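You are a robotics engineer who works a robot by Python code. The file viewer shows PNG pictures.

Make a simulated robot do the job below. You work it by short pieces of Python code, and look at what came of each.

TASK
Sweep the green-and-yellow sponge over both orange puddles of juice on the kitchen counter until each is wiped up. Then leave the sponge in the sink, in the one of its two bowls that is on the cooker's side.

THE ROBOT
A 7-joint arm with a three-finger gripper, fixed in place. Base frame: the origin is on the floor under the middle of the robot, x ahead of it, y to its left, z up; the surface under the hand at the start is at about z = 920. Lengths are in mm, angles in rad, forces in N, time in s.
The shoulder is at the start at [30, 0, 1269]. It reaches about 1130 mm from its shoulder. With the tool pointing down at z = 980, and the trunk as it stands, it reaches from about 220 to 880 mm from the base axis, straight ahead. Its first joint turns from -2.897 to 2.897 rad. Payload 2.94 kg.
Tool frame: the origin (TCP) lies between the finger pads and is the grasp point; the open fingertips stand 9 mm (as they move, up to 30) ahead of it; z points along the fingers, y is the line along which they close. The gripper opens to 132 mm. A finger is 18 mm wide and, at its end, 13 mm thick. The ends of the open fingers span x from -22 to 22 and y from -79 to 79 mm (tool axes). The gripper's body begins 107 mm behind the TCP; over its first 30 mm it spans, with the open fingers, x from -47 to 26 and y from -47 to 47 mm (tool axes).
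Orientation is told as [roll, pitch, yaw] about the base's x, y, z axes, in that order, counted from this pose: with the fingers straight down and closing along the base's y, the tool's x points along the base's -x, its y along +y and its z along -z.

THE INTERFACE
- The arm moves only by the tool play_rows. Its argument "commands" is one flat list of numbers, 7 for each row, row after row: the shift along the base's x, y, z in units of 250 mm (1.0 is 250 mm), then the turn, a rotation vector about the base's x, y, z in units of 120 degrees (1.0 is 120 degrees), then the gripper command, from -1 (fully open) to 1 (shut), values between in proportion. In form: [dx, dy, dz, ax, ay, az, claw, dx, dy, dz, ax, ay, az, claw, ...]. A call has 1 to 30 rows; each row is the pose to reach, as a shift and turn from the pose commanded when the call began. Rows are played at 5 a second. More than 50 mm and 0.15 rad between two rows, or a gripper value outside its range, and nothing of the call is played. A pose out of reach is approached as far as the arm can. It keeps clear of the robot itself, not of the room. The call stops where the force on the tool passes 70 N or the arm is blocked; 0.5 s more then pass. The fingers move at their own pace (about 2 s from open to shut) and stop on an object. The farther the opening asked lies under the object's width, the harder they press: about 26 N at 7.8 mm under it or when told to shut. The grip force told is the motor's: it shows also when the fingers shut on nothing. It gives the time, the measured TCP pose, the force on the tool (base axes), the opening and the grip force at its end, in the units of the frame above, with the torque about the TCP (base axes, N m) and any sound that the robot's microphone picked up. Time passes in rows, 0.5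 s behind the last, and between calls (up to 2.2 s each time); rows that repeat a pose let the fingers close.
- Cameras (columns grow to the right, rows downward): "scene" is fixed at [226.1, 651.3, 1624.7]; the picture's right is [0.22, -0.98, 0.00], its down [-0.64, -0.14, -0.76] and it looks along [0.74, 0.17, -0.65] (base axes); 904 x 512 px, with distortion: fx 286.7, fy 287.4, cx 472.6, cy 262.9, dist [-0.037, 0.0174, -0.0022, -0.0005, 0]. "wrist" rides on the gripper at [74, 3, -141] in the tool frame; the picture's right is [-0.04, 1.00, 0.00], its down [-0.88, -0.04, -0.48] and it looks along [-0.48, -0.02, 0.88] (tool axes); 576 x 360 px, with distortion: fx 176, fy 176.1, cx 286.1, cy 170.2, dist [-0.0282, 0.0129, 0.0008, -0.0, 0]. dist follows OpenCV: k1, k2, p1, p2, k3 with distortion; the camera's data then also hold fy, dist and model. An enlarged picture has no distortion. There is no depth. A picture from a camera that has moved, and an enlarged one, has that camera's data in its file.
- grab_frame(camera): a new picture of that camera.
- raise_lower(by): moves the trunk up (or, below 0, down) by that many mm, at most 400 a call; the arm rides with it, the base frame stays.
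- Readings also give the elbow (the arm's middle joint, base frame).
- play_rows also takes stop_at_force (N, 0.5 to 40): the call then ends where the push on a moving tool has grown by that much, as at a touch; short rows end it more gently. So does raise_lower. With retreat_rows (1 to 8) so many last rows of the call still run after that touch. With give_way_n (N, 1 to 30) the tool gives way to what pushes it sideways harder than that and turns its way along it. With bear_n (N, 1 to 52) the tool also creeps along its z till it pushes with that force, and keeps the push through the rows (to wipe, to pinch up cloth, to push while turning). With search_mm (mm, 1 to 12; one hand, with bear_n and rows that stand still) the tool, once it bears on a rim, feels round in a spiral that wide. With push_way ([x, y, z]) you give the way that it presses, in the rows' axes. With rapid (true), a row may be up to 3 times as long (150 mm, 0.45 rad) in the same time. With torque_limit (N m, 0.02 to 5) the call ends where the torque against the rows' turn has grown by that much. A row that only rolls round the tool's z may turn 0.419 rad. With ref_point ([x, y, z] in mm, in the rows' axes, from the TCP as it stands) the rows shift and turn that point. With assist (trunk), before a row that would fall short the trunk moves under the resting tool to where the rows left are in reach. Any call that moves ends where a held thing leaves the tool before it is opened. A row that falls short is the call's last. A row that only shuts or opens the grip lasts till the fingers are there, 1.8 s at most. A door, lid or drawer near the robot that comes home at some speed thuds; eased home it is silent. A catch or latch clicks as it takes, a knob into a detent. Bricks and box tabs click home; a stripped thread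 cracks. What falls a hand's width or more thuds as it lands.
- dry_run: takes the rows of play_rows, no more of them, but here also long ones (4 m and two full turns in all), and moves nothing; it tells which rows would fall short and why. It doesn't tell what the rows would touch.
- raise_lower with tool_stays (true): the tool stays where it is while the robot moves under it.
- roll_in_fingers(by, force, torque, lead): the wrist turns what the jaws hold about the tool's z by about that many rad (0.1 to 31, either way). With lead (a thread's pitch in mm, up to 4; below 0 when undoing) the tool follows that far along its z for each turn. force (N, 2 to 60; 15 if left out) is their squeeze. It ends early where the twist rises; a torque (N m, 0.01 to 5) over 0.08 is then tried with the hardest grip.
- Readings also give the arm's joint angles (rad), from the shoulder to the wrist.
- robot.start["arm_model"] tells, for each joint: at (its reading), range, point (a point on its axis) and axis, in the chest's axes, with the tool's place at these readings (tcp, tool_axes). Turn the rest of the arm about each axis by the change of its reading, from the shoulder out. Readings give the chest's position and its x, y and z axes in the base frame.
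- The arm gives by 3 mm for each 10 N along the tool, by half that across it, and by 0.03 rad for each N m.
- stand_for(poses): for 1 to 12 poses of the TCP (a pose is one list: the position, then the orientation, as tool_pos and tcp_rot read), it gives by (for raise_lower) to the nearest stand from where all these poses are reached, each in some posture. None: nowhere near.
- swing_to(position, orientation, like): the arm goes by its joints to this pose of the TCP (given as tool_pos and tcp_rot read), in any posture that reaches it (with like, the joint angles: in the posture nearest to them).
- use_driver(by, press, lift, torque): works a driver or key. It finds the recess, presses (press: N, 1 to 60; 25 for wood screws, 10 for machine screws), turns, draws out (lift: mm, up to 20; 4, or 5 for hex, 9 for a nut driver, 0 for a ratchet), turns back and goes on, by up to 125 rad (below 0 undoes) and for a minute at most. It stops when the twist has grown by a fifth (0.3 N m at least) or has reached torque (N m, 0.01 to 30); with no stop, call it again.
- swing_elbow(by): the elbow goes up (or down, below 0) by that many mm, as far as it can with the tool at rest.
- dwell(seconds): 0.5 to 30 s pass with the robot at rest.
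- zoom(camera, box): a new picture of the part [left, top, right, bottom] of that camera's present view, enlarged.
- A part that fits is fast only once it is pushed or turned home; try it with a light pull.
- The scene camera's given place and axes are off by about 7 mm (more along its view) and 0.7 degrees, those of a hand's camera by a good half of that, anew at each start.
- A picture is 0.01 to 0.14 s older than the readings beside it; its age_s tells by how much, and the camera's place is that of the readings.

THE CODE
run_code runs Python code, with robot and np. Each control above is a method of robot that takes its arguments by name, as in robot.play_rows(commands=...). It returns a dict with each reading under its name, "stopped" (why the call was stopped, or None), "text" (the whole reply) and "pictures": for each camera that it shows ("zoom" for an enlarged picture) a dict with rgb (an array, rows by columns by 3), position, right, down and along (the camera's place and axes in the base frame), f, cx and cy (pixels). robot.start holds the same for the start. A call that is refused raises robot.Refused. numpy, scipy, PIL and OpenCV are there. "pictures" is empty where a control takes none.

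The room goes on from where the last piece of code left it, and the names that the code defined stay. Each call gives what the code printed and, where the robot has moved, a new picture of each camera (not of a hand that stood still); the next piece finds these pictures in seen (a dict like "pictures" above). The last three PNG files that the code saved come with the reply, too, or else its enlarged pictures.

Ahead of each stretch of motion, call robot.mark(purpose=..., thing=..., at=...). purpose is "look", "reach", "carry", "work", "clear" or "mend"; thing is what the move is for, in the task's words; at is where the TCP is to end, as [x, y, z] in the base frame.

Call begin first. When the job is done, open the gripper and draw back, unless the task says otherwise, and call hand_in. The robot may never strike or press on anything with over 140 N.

Request:
begin()

```text
The code runs in /workdir/runs/start0.
time: 0.0
tool_pos: [571.7, 173.0, 1193.3]
tcp_rot: [-0.003, 0.001, 0.0]
force: [-0.4, 0.2, -0.1]
moment: [0.01, -0.02, 0.0]
width: 132.0
grasp_force: 0.1
joint angles: [-0.307, 0.14, 0.466, 1.532, 0.0, 1.0, 0.307]
elbow: [211.3, 56.8, 1652.7]
trunk travel left (down, up): [-333.0, 207.0]
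chest position: [6.1, 2.2, 1267.3]
chest axes: [[1.0, 0.0004, -0.0043], [-0.0004, 1.0, -0.0022], [0.0043, 0.0022, 1.0]]
at 0 s; pictures: scene, wrist
```

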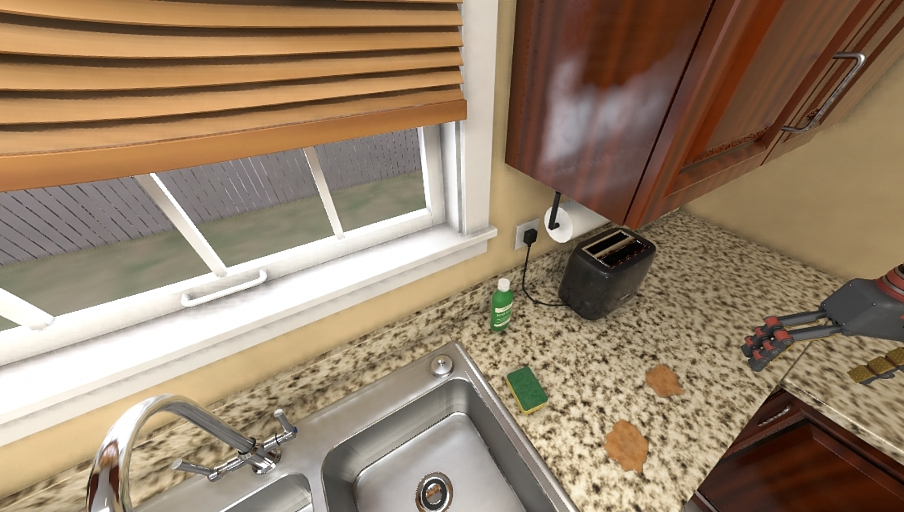

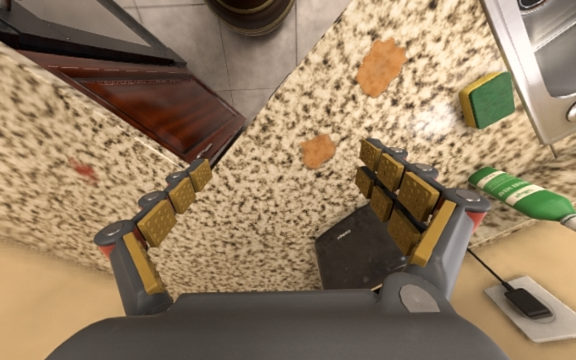

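```python
import cv2, json
from PIL import Image
S=robot.start
print({k:(v if k not in('pictures',) else None) for k,v in S.items()})
for c,p in S['pictures'].items():
    print(c,{k:(v if k!='rgb' else v.shape) for k,v in p.items()})
def save(p,name,s=1):
    im=Image.fromarray(np.asarray(p['rgb'] if isinstance(p,dict) else p).astype(np.uint8))
    if s!=1: im=im.resize((int(im.width*s),int(im.height*s)),Image.LANCZOS)
    im.save(name)
z1=robot.zoom(camera='scene',box=[480,330,700,490])['pictures']['zoom']
print({k:(v if k!='rgb' else v.shape) for k,v in z1.items()})
z2=robot.zoom(camera='wrist',box=[280,10,560,190])['pictures']['zoom']
save(z1,'z1.png');save(z2,'z2.png');save(S['pictures']['wrist'],'w0.png',2.5)
```

```text
{'stopped': None, 'text': 'time: 0.0\ntool_pos: [571.7, 173.0, 1193.3]\ntcp_rot: [-0.003, 0.001, 0.0]\nforce: [-0.4, 0.2, -0.1]\nmoment: [0.01, -0.02, 0.0]\nwidth: 132.0\ngrasp_force: 0.1\njoint angles: [-0.307, 0.14, 0.466, 1.532, 0.0, 1.0, 0.307]\nelbow: [211.3, 56.8, 1652.7]\ntrunk travel left (down, up): [-333.0, 207.0]\nchest position: [6.1, 2.2, 1267.3]\nchest axes: [[1.0, 0.0004, -0.0043], [-0.0004, 1.0, -0.0022], [0.0043, 0.0022, 1.0]]', 'time': 0.0, 'tool_pos': [571.7, 173.0, 1193.3], 'tcp_rot': [-0.003, 0.001, 0.0], 'force': [-0.4, 0.2, -0.1], 'moment': [0.01, -0.02, 0.0], 'width': 132.0, 'grasp_force': 0.1, 'joint angles': [-0.307, 0.14, 0.466, 1.532, 0.0, 1.0, 0.307], 'elbow': [211.3, 56.8, 1652.7], 'trunk travel left (down, up)': [-333.0, 207.0], 'chest position': [6.1, 2.2, 1267.3], 'chest axes': [[1.0, 0.0004, -0.0043], [-0.0004, 1.0, -0.0022], [0.0043, 0.0022, 1.0]], 'pictures': None, 'arm_model': {'at': [-0.30683, 0.13945, 0.46513, 1.53257, 0.0, 1.0006, 0.30648], 'range': [[-2.86234, 2.86234], [-1.46608, 2.05949], [-0.45379, 1.65806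], [0.03491, 2.56563], [-2.86234, 2.86234], [-2.00713, 2.00713], [-3.00197, 3.00197]], 'point': [[25.3, -2.4, -176.8], [24.5, -2.8, 1.2], [53.2, 6.2, 222.8], [206.3, 54.6, 383.8], [334.0, 95.0, 348.6], [560.4, 166.9, 199.1], [560.9, 167.1, 129.1]], 'axis': [[0.0043, 0.0022, -1.0], [-0.3021, 0.9533, 0.0008], [-0.3021, 0.9533, 0.0008], [-0.3021, 0.9533, 0.0008], [0.8066, 0.2561, -0.5327], [-0.3021, 0.9533, 0.0008], [0.0076, 0.0033, -1.0]], 'slides': [False, False, False, False, False, False, False], 'tcp': [562.5, 167.8, -68.9], 'tool_axes': [[-1.0, -0.0005, -0.0076], [-0.0005, 1.0, 0.0033], [0.0076, 0.0033, -1.0]]}}
scene {'position': array([ 226.1,  651.3, 1624.7]), 'right': array([ 0.2187, -0.9758,  0.    ]), 'down': array([-0.6374, -0.1428, -0.7572]), 'along': array([ 0.7389,  0.1656, -0.6532]), 'f': 286.7, 'cx': 472.6, 'cy': 262.9, 'fy': 287.4, 'dist': array([-0.037 ,  0.0174, -0.0022, -0.0005,  0.    ]), 'model': 'radial', 'age_s': 0.078, 'rgb': (512, 904, 3)}
wrist {'position': array([ 499.2,  176.4, 1333.4]), 'right': array([ 0.0438,  0.999 , -0.0011]), 'down': array([ 0.8788, -0.038 ,  0.4758]), 'along': array([ 0.4753, -0.0218, -0.8795]), 'f': 176.0, 'cx': 286.1, 'cy': 170.2, 'fy': 176.1, 'dist': array([-0.0282,  0.0129,  0.0008, -0.    ,  0.    ]), 'model': 'radial', 'age_s': 0.081, 'rgb': (360, 576, 3)}
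{'position': array([ 226.1,  651.3, 1624.7]), 'right': array([ 0.2187, -0.9758,  0.    ]), 'down': array([-0.6374, -0.1428, -0.7572]), 'along': array([ 0.7389,  0.1656, -0.6532]), 'f': 888.1, 'cx': 79.6, 'cy': -208.1, 'age_s': 0.078, 'rgb': (513, 904, 3)}
at 0 s; pictures: z1.png, z2.png, w0.png
```

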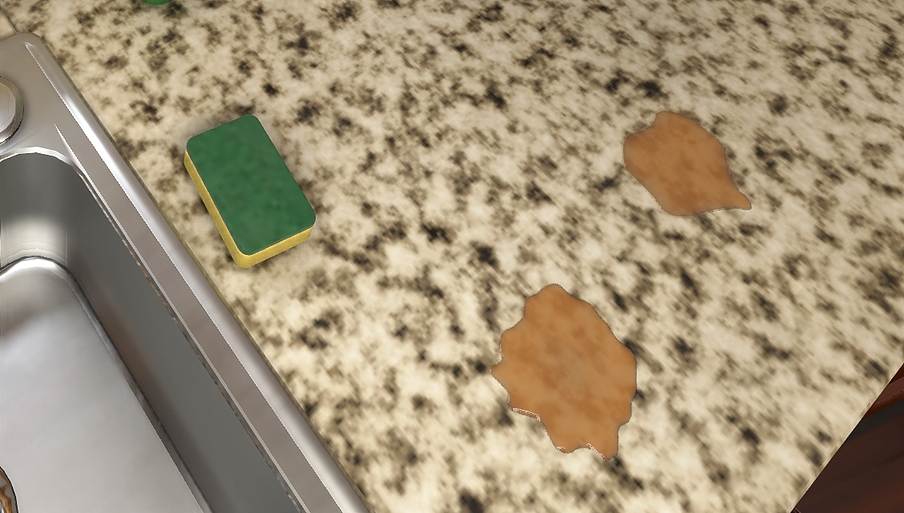

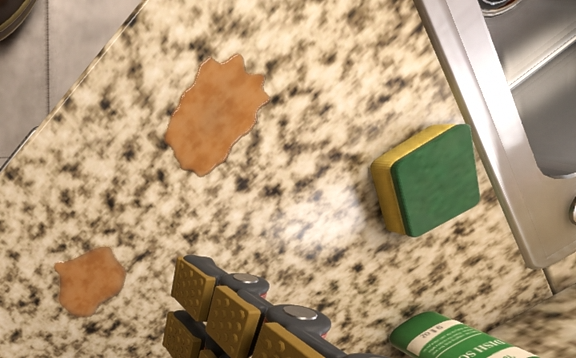

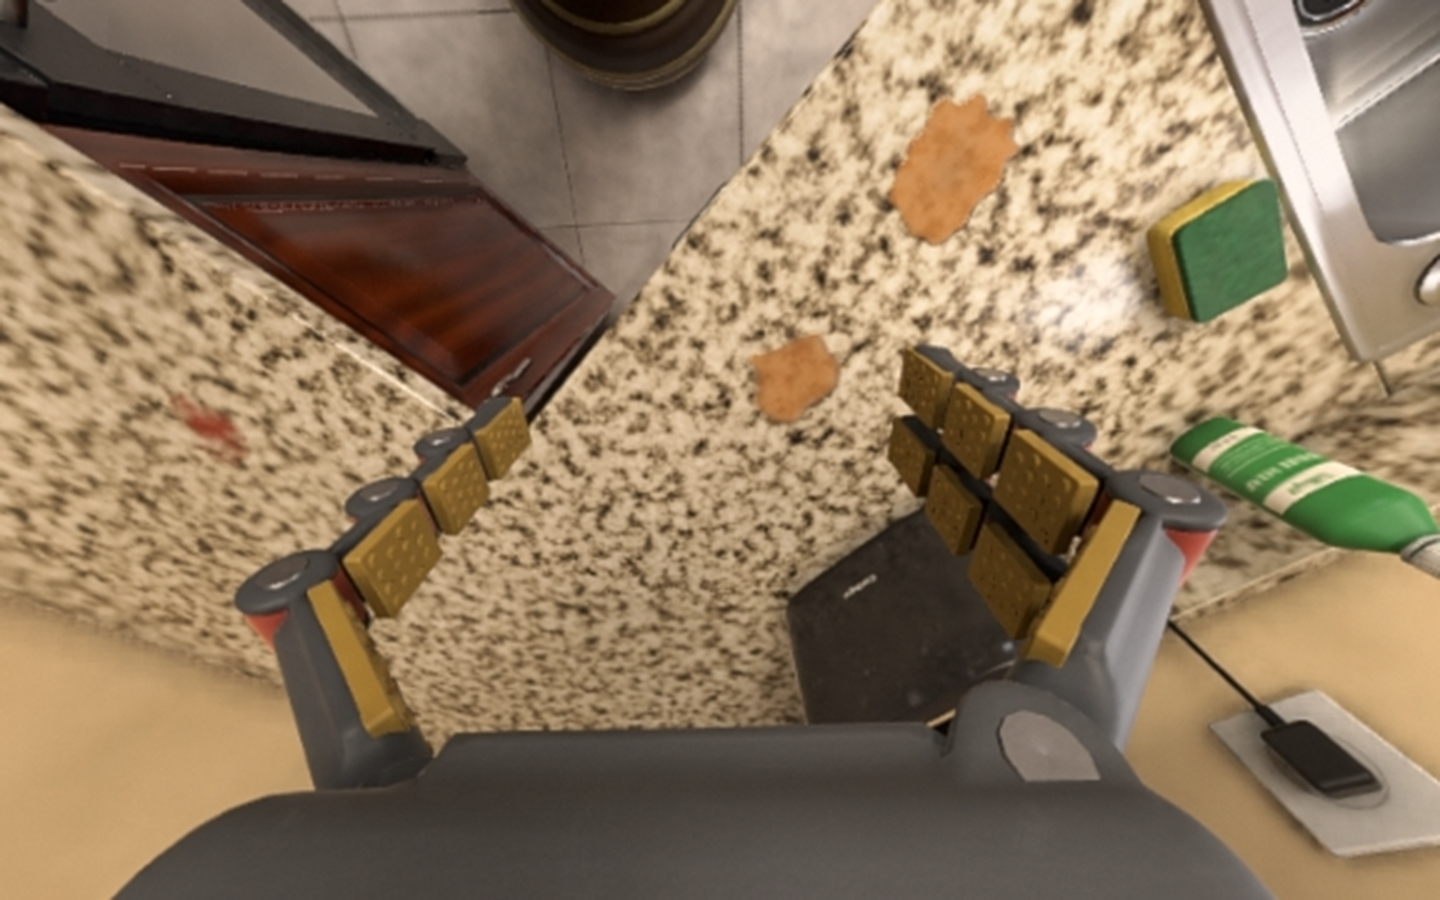

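```python
def ray(p,u,v):
    if 'dist' in p:
        K=np.array([[p['f'],0,p['cx']],[0,p.get('fy',p['f']),p['cy']],[0,0,1]])
        x,y=cv2.undistortPointsIter(np.array([[[u,v]]],float),K,np.array(p['dist']),None,None,(3,100,1e-9))[0,0]
    else:
        x,y=(u-p['cx'])/p['f'],(v-p['cy'])/p['f']
    d=x*np.array(p['right'])+y*np.array(p['down'])+np.array(p['along'])
    return np.array(p['position'],float),d/np.linalg.norm(d)
def onz(p,u,v,z):
    o,d=ray(p,u,v); return o+d*(z-o[2])/d[2]
def proj(p,P):
    P=np.asarray(P,float)-p['position']
    Z=P@p['along']; x=P@p['right']/Z; y=P@p['down']/Z
    if 'dist' in p:
        k1,k2,p1,p2,k3=p['dist']; r2=x*x+y*y; g=1+k1*r2+k2*r2*r2+k3*r2**3
        x,y=x*g+2*p1*x*y+p2*(r2+2*x*x), y*g+p1*(r2+2*y*y)+2*p2*x*y
    u=p['f']*x+p['cx']; v=p.get('fy',p['f'])*y+p['cy']
    u=np.where(Z>0,u,-1e4)
    return np.stack([u,v],-1)
def tri(rs):
    A=np.zeros((3,3));b=np.zeros(3)
    for o,d in rs:
        M=np.eye(3)-np.outer(d,d);A+=M;b+=M@o
    X=np.linalg.solve(A,b)
    return X,[float(np.linalg.norm(np.cross(X-o,d))) for o,d in rs]
def ortho(p,x0,x1,y0,y1,z,s=1.0,grid=50):
    # picture up=+x, left=+y
    xs=np.arange(x1,x0,-1/s); ys=np.arange(y1,y0,-1/s)
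    X,Y=np.meshgrid(xs,ys,indexing='ij')
    uv=proj(p,np.stack([X,Y,np.full_like(X,z)],-1)).astype(np.float32)
    im=cv2.remap(np.ascontiguousarray(p['rgb']).astype(np.uint8),uv[...,0],uv[...,1],cv2.INTER_CUBIC)
    if grid:
        for x in range(int(np.ceil(x0/grid))*grid,int(x1),grid):
            r=int((x1-x)*s); cv2.line(im,(0,r),(im.shape[1],r),(0,120,255),1); cv2.putText(im,str(x),(2,r-2),0,0.4,(0,0,255),1)
        for y in range(int(np.ceil(y0/grid))*grid,int(y1),grid):
            c=int((y1-y)*s); cv2.line(im,(c,0),(c,im.shape[0]),(0,120,255),1); cv2.putText(im,str(y),(c+2,12),0,0.4,(0,0,255),1)
    return im
sc0=S['pictures']['scene']; w0=S['pictures']['wrist']
save(ortho(sc0,-100,1200,-200,1300,920,0.8,100),'o1.png')
save(ortho(w0,-100,1200,-700,900,920,0.8,100),'o2.png')
z3=robot.zoom(camera='wrist',box=[0,0,220,130])['pictures']['zoom']; save(z3,'z3.png',2)
print(tri([ray(z1,751,207),ray(z2,56,264)]))
print(tri([ray(z1,610,461),ray(z2,211,56)]))
```

```text
(array([646.42168721, 205.99987158, 923.00457012]), [1.943065049954208, 1.9430650499543307])
(array([445.2117955 , 352.46151299, 929.96533833]), [2.1029262546312735, 2.1029262546311758])
at 0 s; pictures: o1.png, o2.png, z3.png
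```

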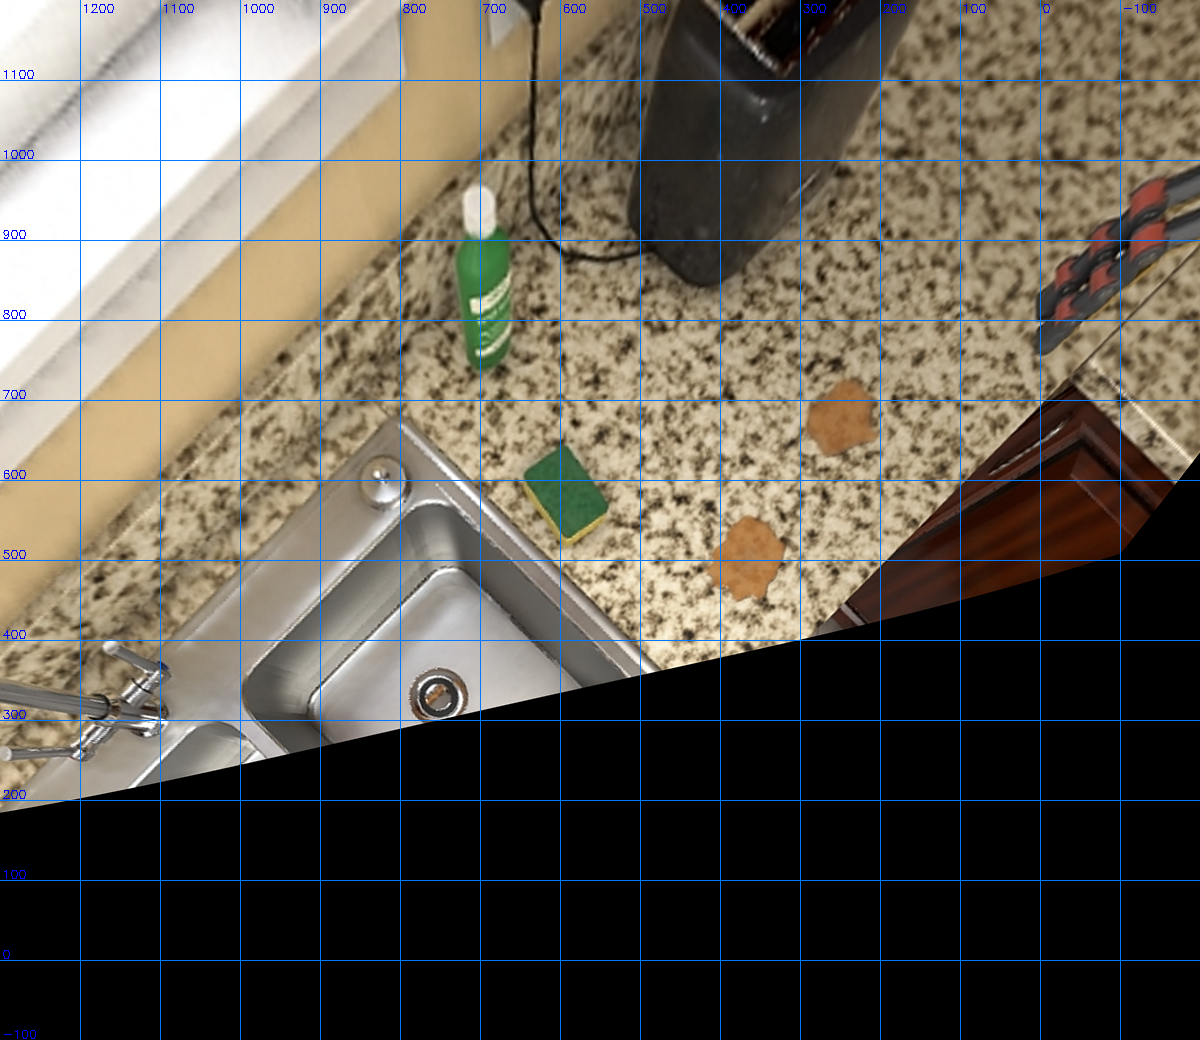

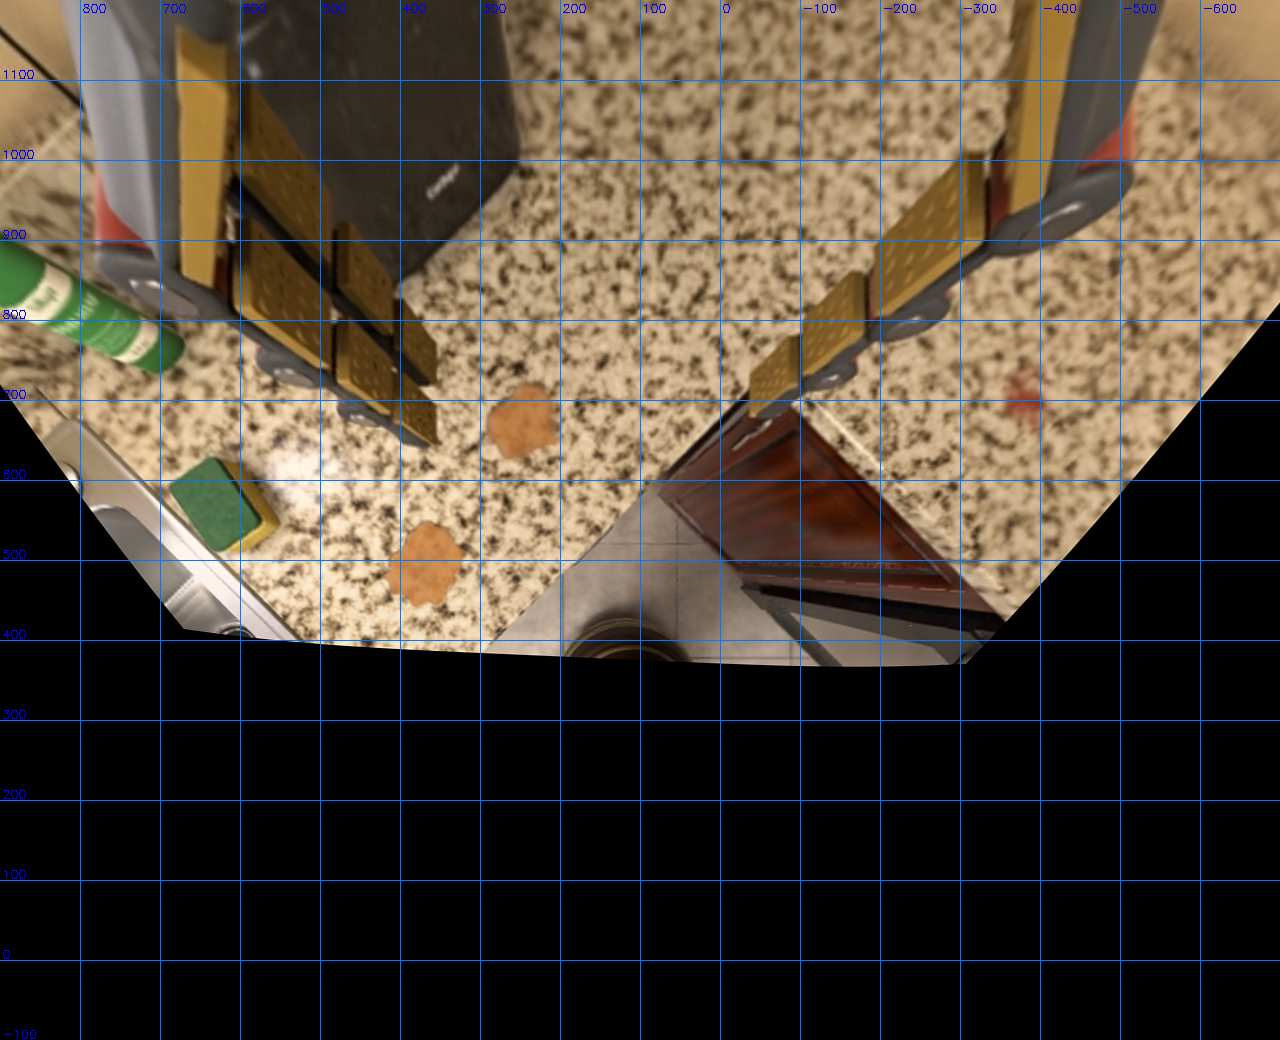

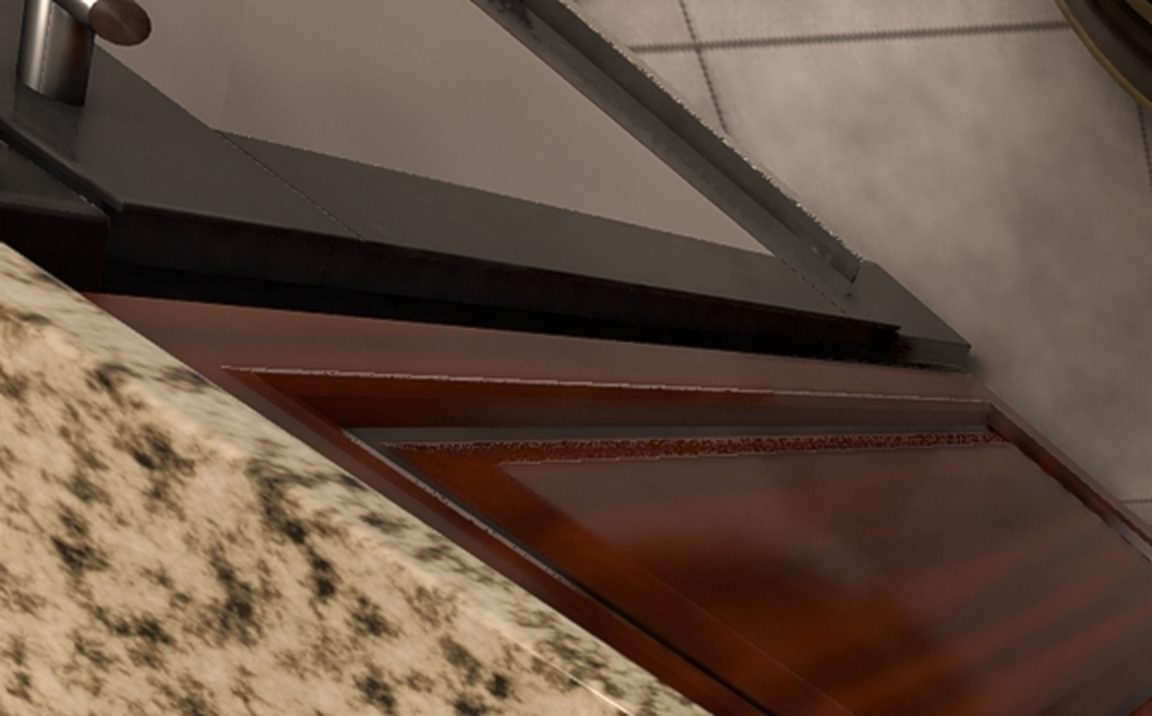

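```python
z4=robot.zoom(camera='scene',box=[470,357,586,423])['pictures']['zoom']; save(z4,'z4.png',1.5)
z5=robot.zoom(camera='wrist',box=[435,66,541,132])['pictures']['zoom']; save(z5,'z5.png',2)
z6=robot.zoom(camera='scene',box=[700,250,904,410])['pictures']['zoom']; save(z6,'z6.png',1.5)
```

```text
at 0 s; pictures: z4.png, z5.png, z6.png
```

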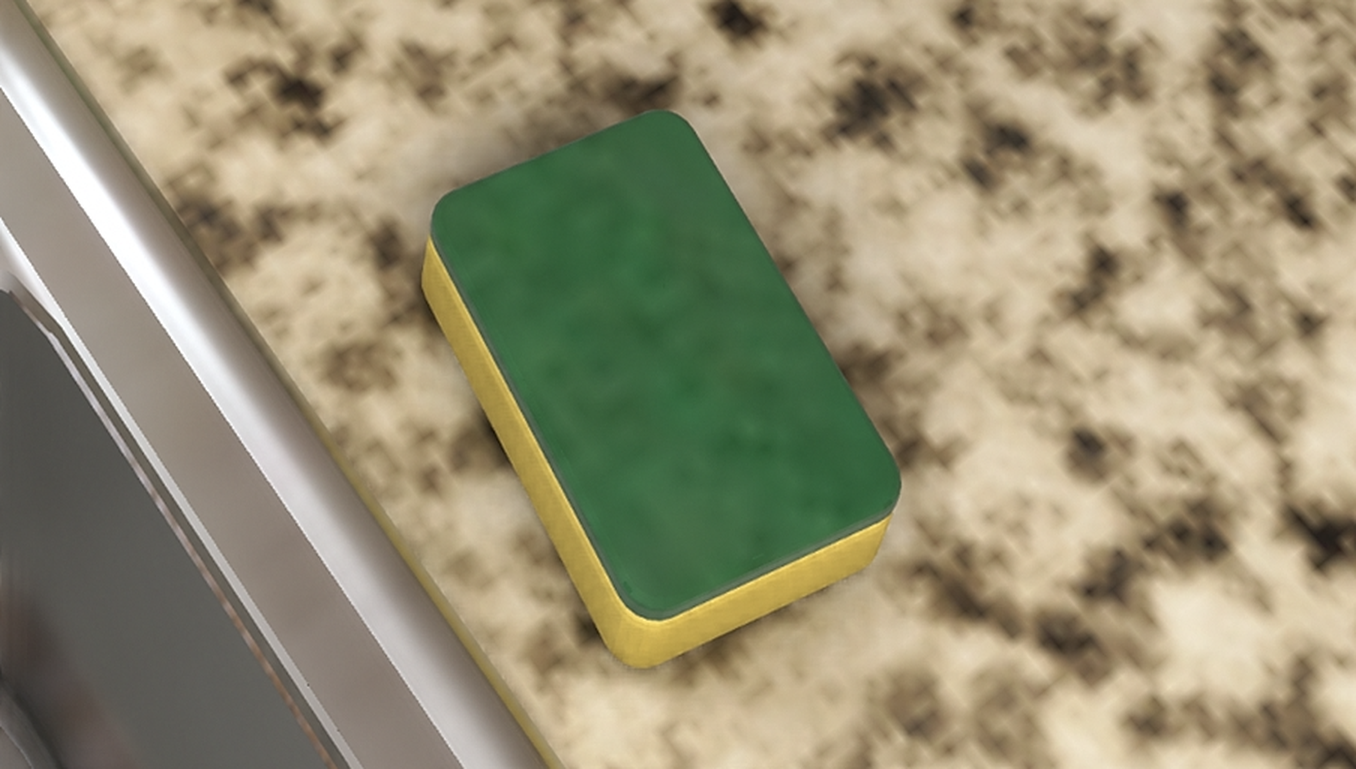

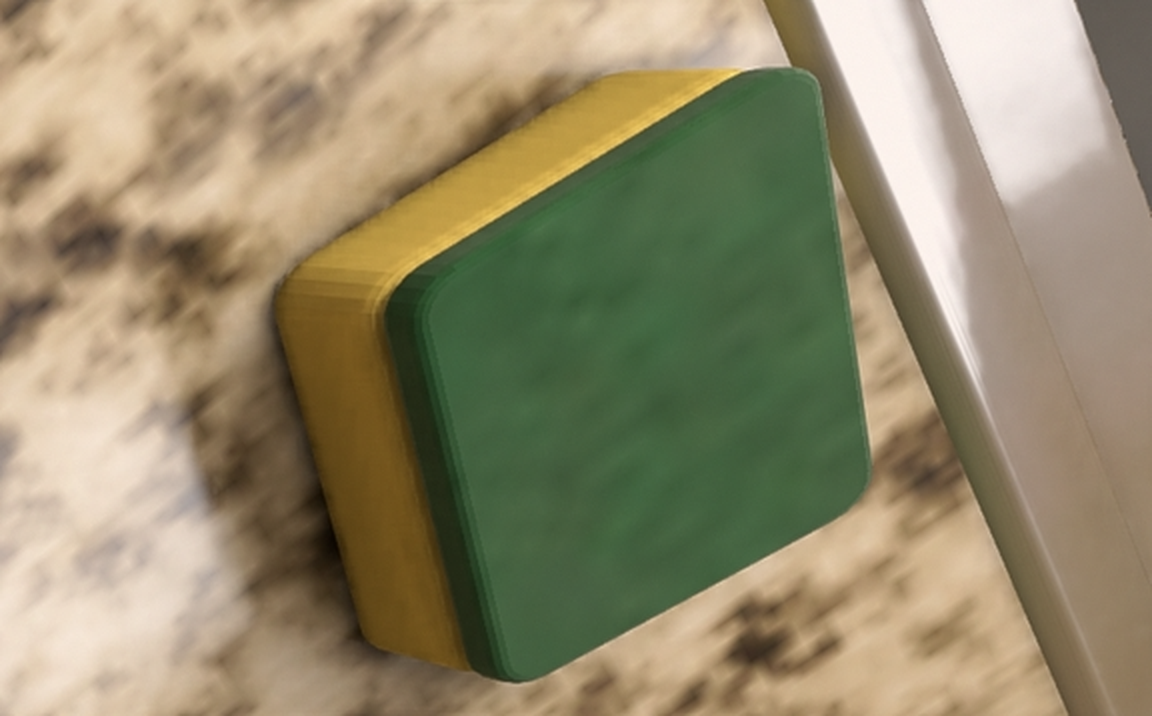

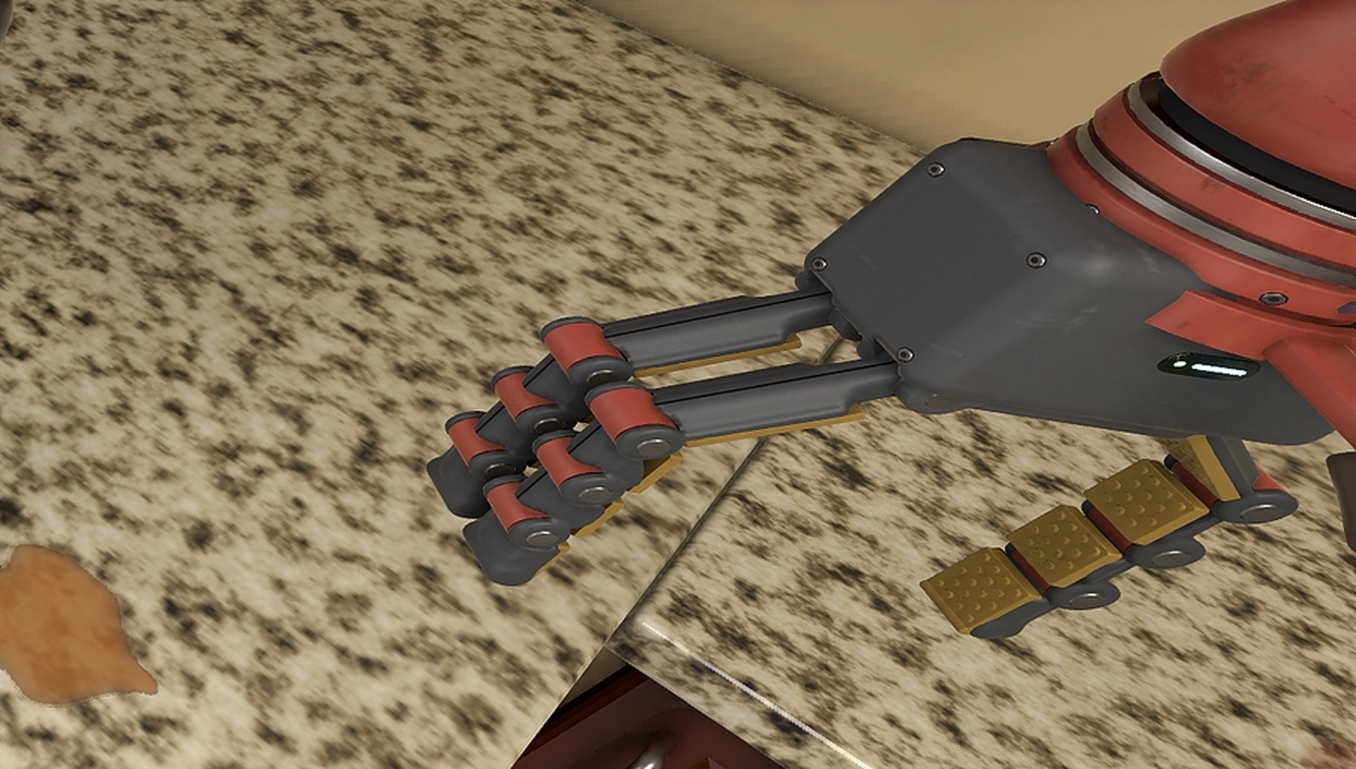

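```python
a=[(420,207),(676,100),(912,497),(640,625)]; b=[(877,497),(510,695),(415,285),(815,50)]
for i in range(4):
    print(tri([ray(z4,a[i][0]/1.5,a[i][1]/1.5),ray(z5,b[i][0]/2,b[i][1]/2)]))
for zt in (945,950,955):
  for p,pts,s in((z4,a,1.5),(z5,b,2)):
    P=np.array([onz(p,u/s,v/s,zt) for u,v in pts]); 
    L=(P[0]-P[3]+P[1]-P[2])/2; W=(P[0]-P[1]+P[3]-P[2])/2
    print(zt,P.mean(0).round(1),np.linalg.norm(L).round(1),np.linalg.norm(W).round(1),np.degrees(np.arctan2(L[1],L[0])).round(1),np.degrees(np.arctan2(W[1],W[0])).round(1))
# height: vertical edge at corner C in wrist
B0=onz(z5,277/2,290/2,920)
for zt in range(940,960,2): print(zt,(onz(z5,424/2,297/2,zt)-B0).round(1))
def puddles(p,z=920):
    hsv=cv2.cvtColor(np.ascontiguousarray(p['rgb']).astype(np.uint8),cv2.COLOR_RGB2HSV)
    m=((hsv[...,0]>8)&(hsv[...,0]<17)&(hsv[...,1]>115)&(hsv[...,2]>120)).astype(np.uint8)
    m=cv2.morphologyEx(m,cv2.MORPH_OPEN,np.ones((3,3)))
    cs,_=cv2.findContours(m,cv2.RETR_EXTERNAL,cv2.CHAIN_APPROX_NONE)
    return [np.array([onz(p,*q[0],z) for q in c]) for c in cs if cv2.contourArea(c)>1500]
for p in (z1,z2):
    for P in puddles(p): print(P.mean(0).round(1),P.min(0).round(),P.max(0).round(),cv2.minAreaRect(P[:,:2].astype(np.float32)),cv2.minEnclosingCircle(P[:,:2].astype(np.float32)))
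```

```text
(array([585.50982667, 647.96039753, 957.73808401]), [0.703921742365673, 0.7039217423655661])
(array([622.12263993, 595.58051298, 958.4257426 ]), [1.0821788229923393, 1.0821788229923226])
(array([544.47761933, 542.17390352, 957.86418432]), [1.9246336983912247, 1.9246336983911099])
(array([508.53814796, 594.06400271, 957.6244684 ]), [1.0956787208648202, 1.0956787208649774])
945 [573.1 594.1 945. ] 95.4 65.3 34.8 125.5
945 [566.3 608.5 945. ] 98.2 65.3 34.9 124.5
950 [570.5 594.5 950. ] 94.7 64.8 34.8 125.5
950 [565.4 602.9 950. ] 97.0 64.4 34.9 124.5
955 [568. 595. 955.] 94.0 64.3 34.8 125.5
955 [564.6 597.3 955. ] 95.7 63.6 34.9 124.5
940 [ 0.2 10.7 20. ]
942 [-0.   8.8 22. ]
944 [-0.3  6.8 24. ]
946 [-0.5  4.9 26. ]
948 [-0.8  2.9 28. ]
950 [-1.  1. 30.]
952 [-1.3 -1.  32. ]
954 [-1.5 -3.  34. ]
956 [-1.7 -4.9 36. ]
958 [-2.  -6.9 38. ]
[496.5 367.5 920. ] [449. 320. 920.] [556. 418. 920.] ((501.5738525390625, 366.33831787109375), (83.49858856201172, 103.41253662109375), 60.466670989990234) ((502.4161682128906, 368.89971923828125), 54.10467529296875)
[674.5 246.5 920. ] [631. 204. 920.] [725. 293. 920.] ((678.9654541015625, 250.31674194335938), (84.5212631225586, 90.52743530273438), 19.872953414916992) ((675.7855834960938, 247.95648193359375), 49.1775016784668)
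[670.9 245.4 920. ] [626. 203. 920.] [721. 293. 920.] ((674.3425903320312, 248.98406982421875), (87.52731323242188, 93.86731719970703), 21.150571823120117) ((671.3607788085938, 247.1376495361328), 50.505252838134766)
[490.5 370.  920. ] [442. 320. 920.] [549. 420. 920.] ((494.3005676269531, 368.08807373046875), (83.9471435546875, 104.610107421875), 56.07206726074219) ((495.3861083984375, 372.13458251953125), 54.13470458984375)
at 0 s; pictures: none, as the robot has not moved
```

```python
from scipy.spatial.transform import Rotation as Rot
from scipy.interpolate import CubicSpline
cmd={'p':np.array(S['tool_pos'],float),'R':Rot.from_euler('xyz',S['tcp_rot']),'g':-1.0}
def claw(w): return float(np.clip(1-2*w/132,-1,1))
def mkrows(poses):
    out=[]
    for p,R,g in poses:
        out+=list((np.array(p)-cmd['p'])/250)+list((R*cmd['R'].inv()).as_rotvec()/np.radians(120))+[g]
    return [float(x) for x in out]
def path(pts,R1=None,g1=None,step=36,n=None):
    P=np.array([cmd['p']]+[np.array(q,float) for q in pts])
    R1=cmd['R'] if R1 is None else R1; g1=cmd['g'] if g1 is None else g1
    d=np.r_[0,np.cumsum(np.linalg.norm(np.diff(P,axis=0),axis=1))]
    cs=CubicSpline(d,P,bc_type='natural'); D=cs(np.linspace(0,d[-1],400))
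    s=np.r_[0,np.cumsum(np.linalg.norm(np.diff(D,axis=0),axis=1))]
    rv=(R1*cmd['R'].inv()).as_rotvec()
    if n is None: n=int(np.ceil(max(s[-1]/step,np.linalg.norm(rv)/0.11)))+2
    w=np.minimum(np.minimum(np.arange(1,n+1),np.arange(n,0,-1))/3.0,1); f=np.cumsum(w)/w.sum()
    return [(np.array([np.interp(t*s[-1],s,D[:,k]) for k in range(3)]),Rot.from_rotvec(rv*t)*cmd['R'],cmd['g']+(g1-cmd['g'])*t) for t in f]
def play(poses,**kw):
    r=robot.play_rows(commands=mkrows(poses),**kw)
    cmd['p'],cmd['R'],cmd['g']=np.array(poses[-1][0],float),poses[-1][1],poses[-1][2]
    if r['stopped'] or 'bear_n' in kw: cmd['p']=np.array(r['tool_pos'],float)
    print(r['text']); return r
def Ry(deg): return Rot.from_euler('z',deg,degrees=True)
ps=path([(505,350,1130),(505,510,1075),(565,598,1025)],Ry(35),claw(92))
print(len(ps),robot.dry_run(commands=mkrows(ps))['text'])
for q in ([566,598,950,0,0,0.61],[730,250,950,0,0,0.61],[350,760,800,0,0,0.785],[350,760,1000,0,0,0.785]):
    print(q,robot.stand_for(poses=[q])['text'])
```

```text
16 every row is in reach
[566, 598, 950, 0, 0, 0.61] by: 0.0
[730, 250, 950, 0, 0, 0.61] by: 0.0
[350, 760, 800, 0, 0, 0.785] by: None
[350, 760, 1000, 0, 0, 0.785] by: None
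at 0 s; pictures: scene, wrist
```

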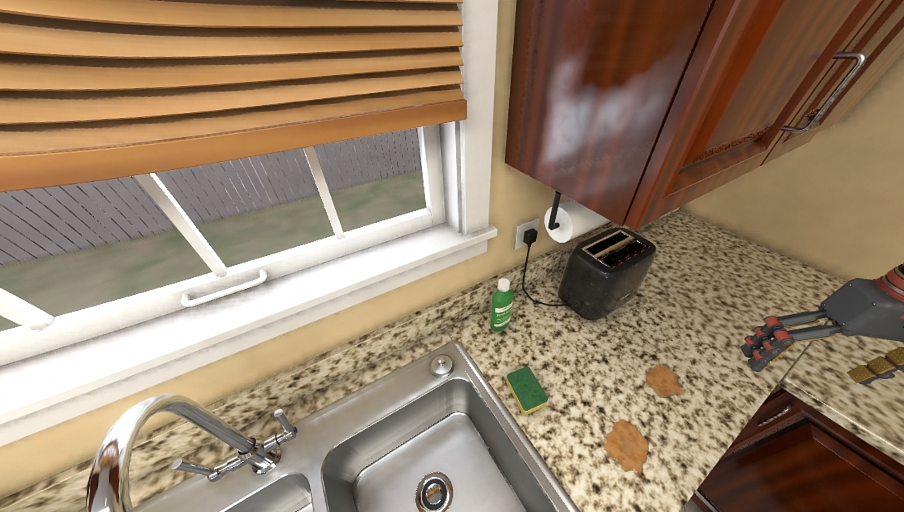

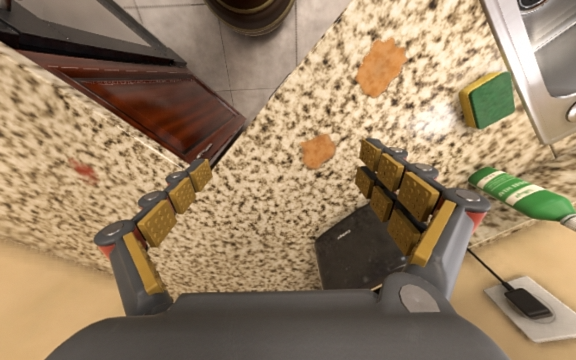

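```python
for xy in ((330,740),(310,720),(290,700),(270,670)):
  for z in (1020,900,770):
    print(xy,z,robot.stand_for(poses=[[*xy,z,0,0,0.785]])['text'])
print(robot.dry_run(commands=mkrows([((565,598,1025),Ry(35),0),((565,598,950),Ry(35),0),((500,370,950),Ry(35),0),((720,250,950),Ry(35),0),((310,720,1020),Ry(45),0),((310,720,770),Ry(45),0)]))['text'])
```

```text
(330, 740) 1020 by: 0.0
(330, 740) 900 by: 0.0
(330, 740) 770 by: -200.0
(310, 720) 1020 by: 0.0
(310, 720) 900 by: 0.0
(310, 720) 770 by: -200.0
(290, 700) 1020 by: 0.0
(290, 700) 900 by: 0.0
(290, 700) 770 by: -200.0
(270, 670) 1020 by: 0.0
(270, 670) 900 by: 0.0
(270, 670) 770 by: -200.0
every row is in reach
at 0 s; pictures: scene, wrist
```

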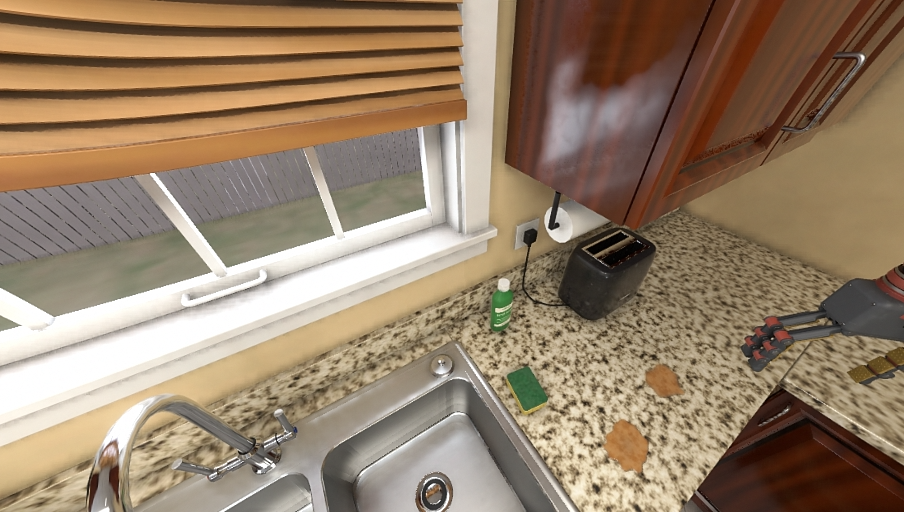

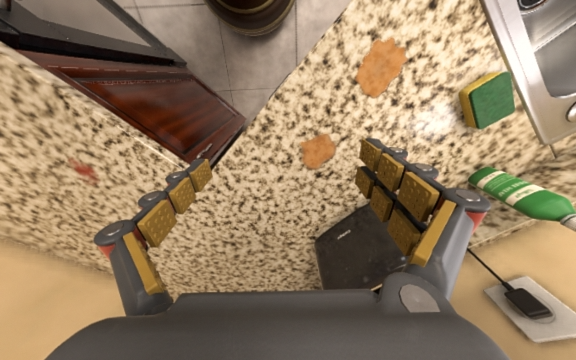

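```python
robot.mark(purpose='reach',thing='green-and-yellow sponge',at=[565,598,1025])
r=play(ps); r1=r
w1=r['pictures']['wrist']; sc1=r['pictures']['scene']
z7=robot.zoom(camera='wrist',box=[170,60,410,210])['pictures']['zoom']; save(z7,'z7.png',2)
z8=robot.zoom(camera='scene',box=[450,310,640,420])['pictures']['zoom']; save(z8,'z8.png',1.5)
```

```text
time: 4.5
tool_pos: [563.0, 597.9, 1028.1]
tcp_rot: [0.008, 0.002, 0.609]
force: [-0.3, -0.7, -0.5]
moment: [0.02, 0.0, 0.0]
width: 92.1
grasp_force: 0.0
joint angles: [-0.84, 0.927, 0.278, 0.817, 0.007, 1.112, 0.227]
elbow: [301.6, 296.7, 1447.7]
joints allow a turn about the tool's z of: [2.793, -3.142]
trunk travel left (down, up): [-333.0, 207.0]
chest position: [6.5, 7.0, 1268.9]
chest axes: [[1.0, 0.0, -0.0048], [0.0, 1.0, -0.0057], [0.0048, 0.0057, 1.0]]
Traceback (most recent call last):
  File "code7", line 4, in <module>
    w1=r['pictures']['wrist']; sc1=r['pictures']['scene']
       ~~~~~~~~~~~~~^^^^^^^^^
KeyError: 'wrist'
at 4 s; pictures: scene, wrist
```

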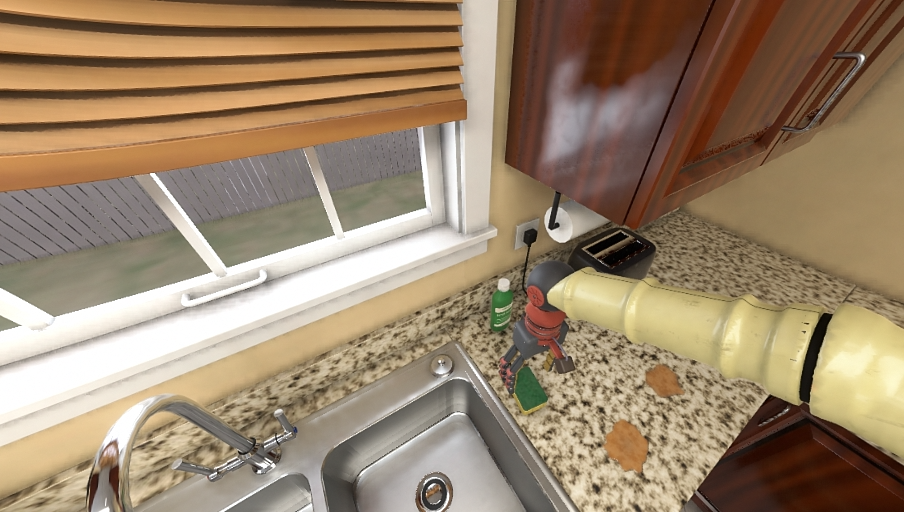

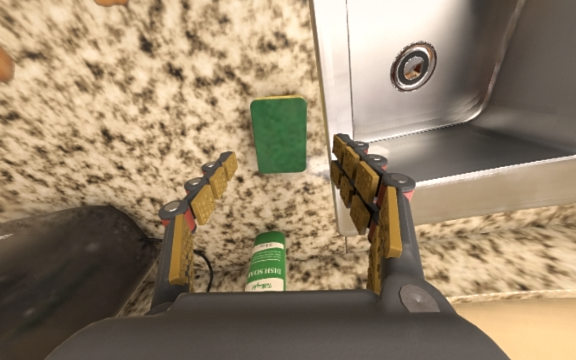

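```python
w1=seen['wrist']; sc1=seen['scene']
z7=robot.zoom(camera='wrist',box=[190,75,380,194])['pictures']['zoom']; save(z7,'z7.png',2)
rr=robot.zoom(camera='scene',box=[460,330,610,415]); z8=rr['pictures']['zoom']; save(z8,'z8.png',1.5)
print(rr['text']); print(z7['position'])
save(w1,'w1.png',2.5)
```

```text
5.85 times; it has an f, cx and cy of its own
[ 501.8  557.6 1166.7]
at 4 s; pictures: z7.png, z8.png, w1.png
```

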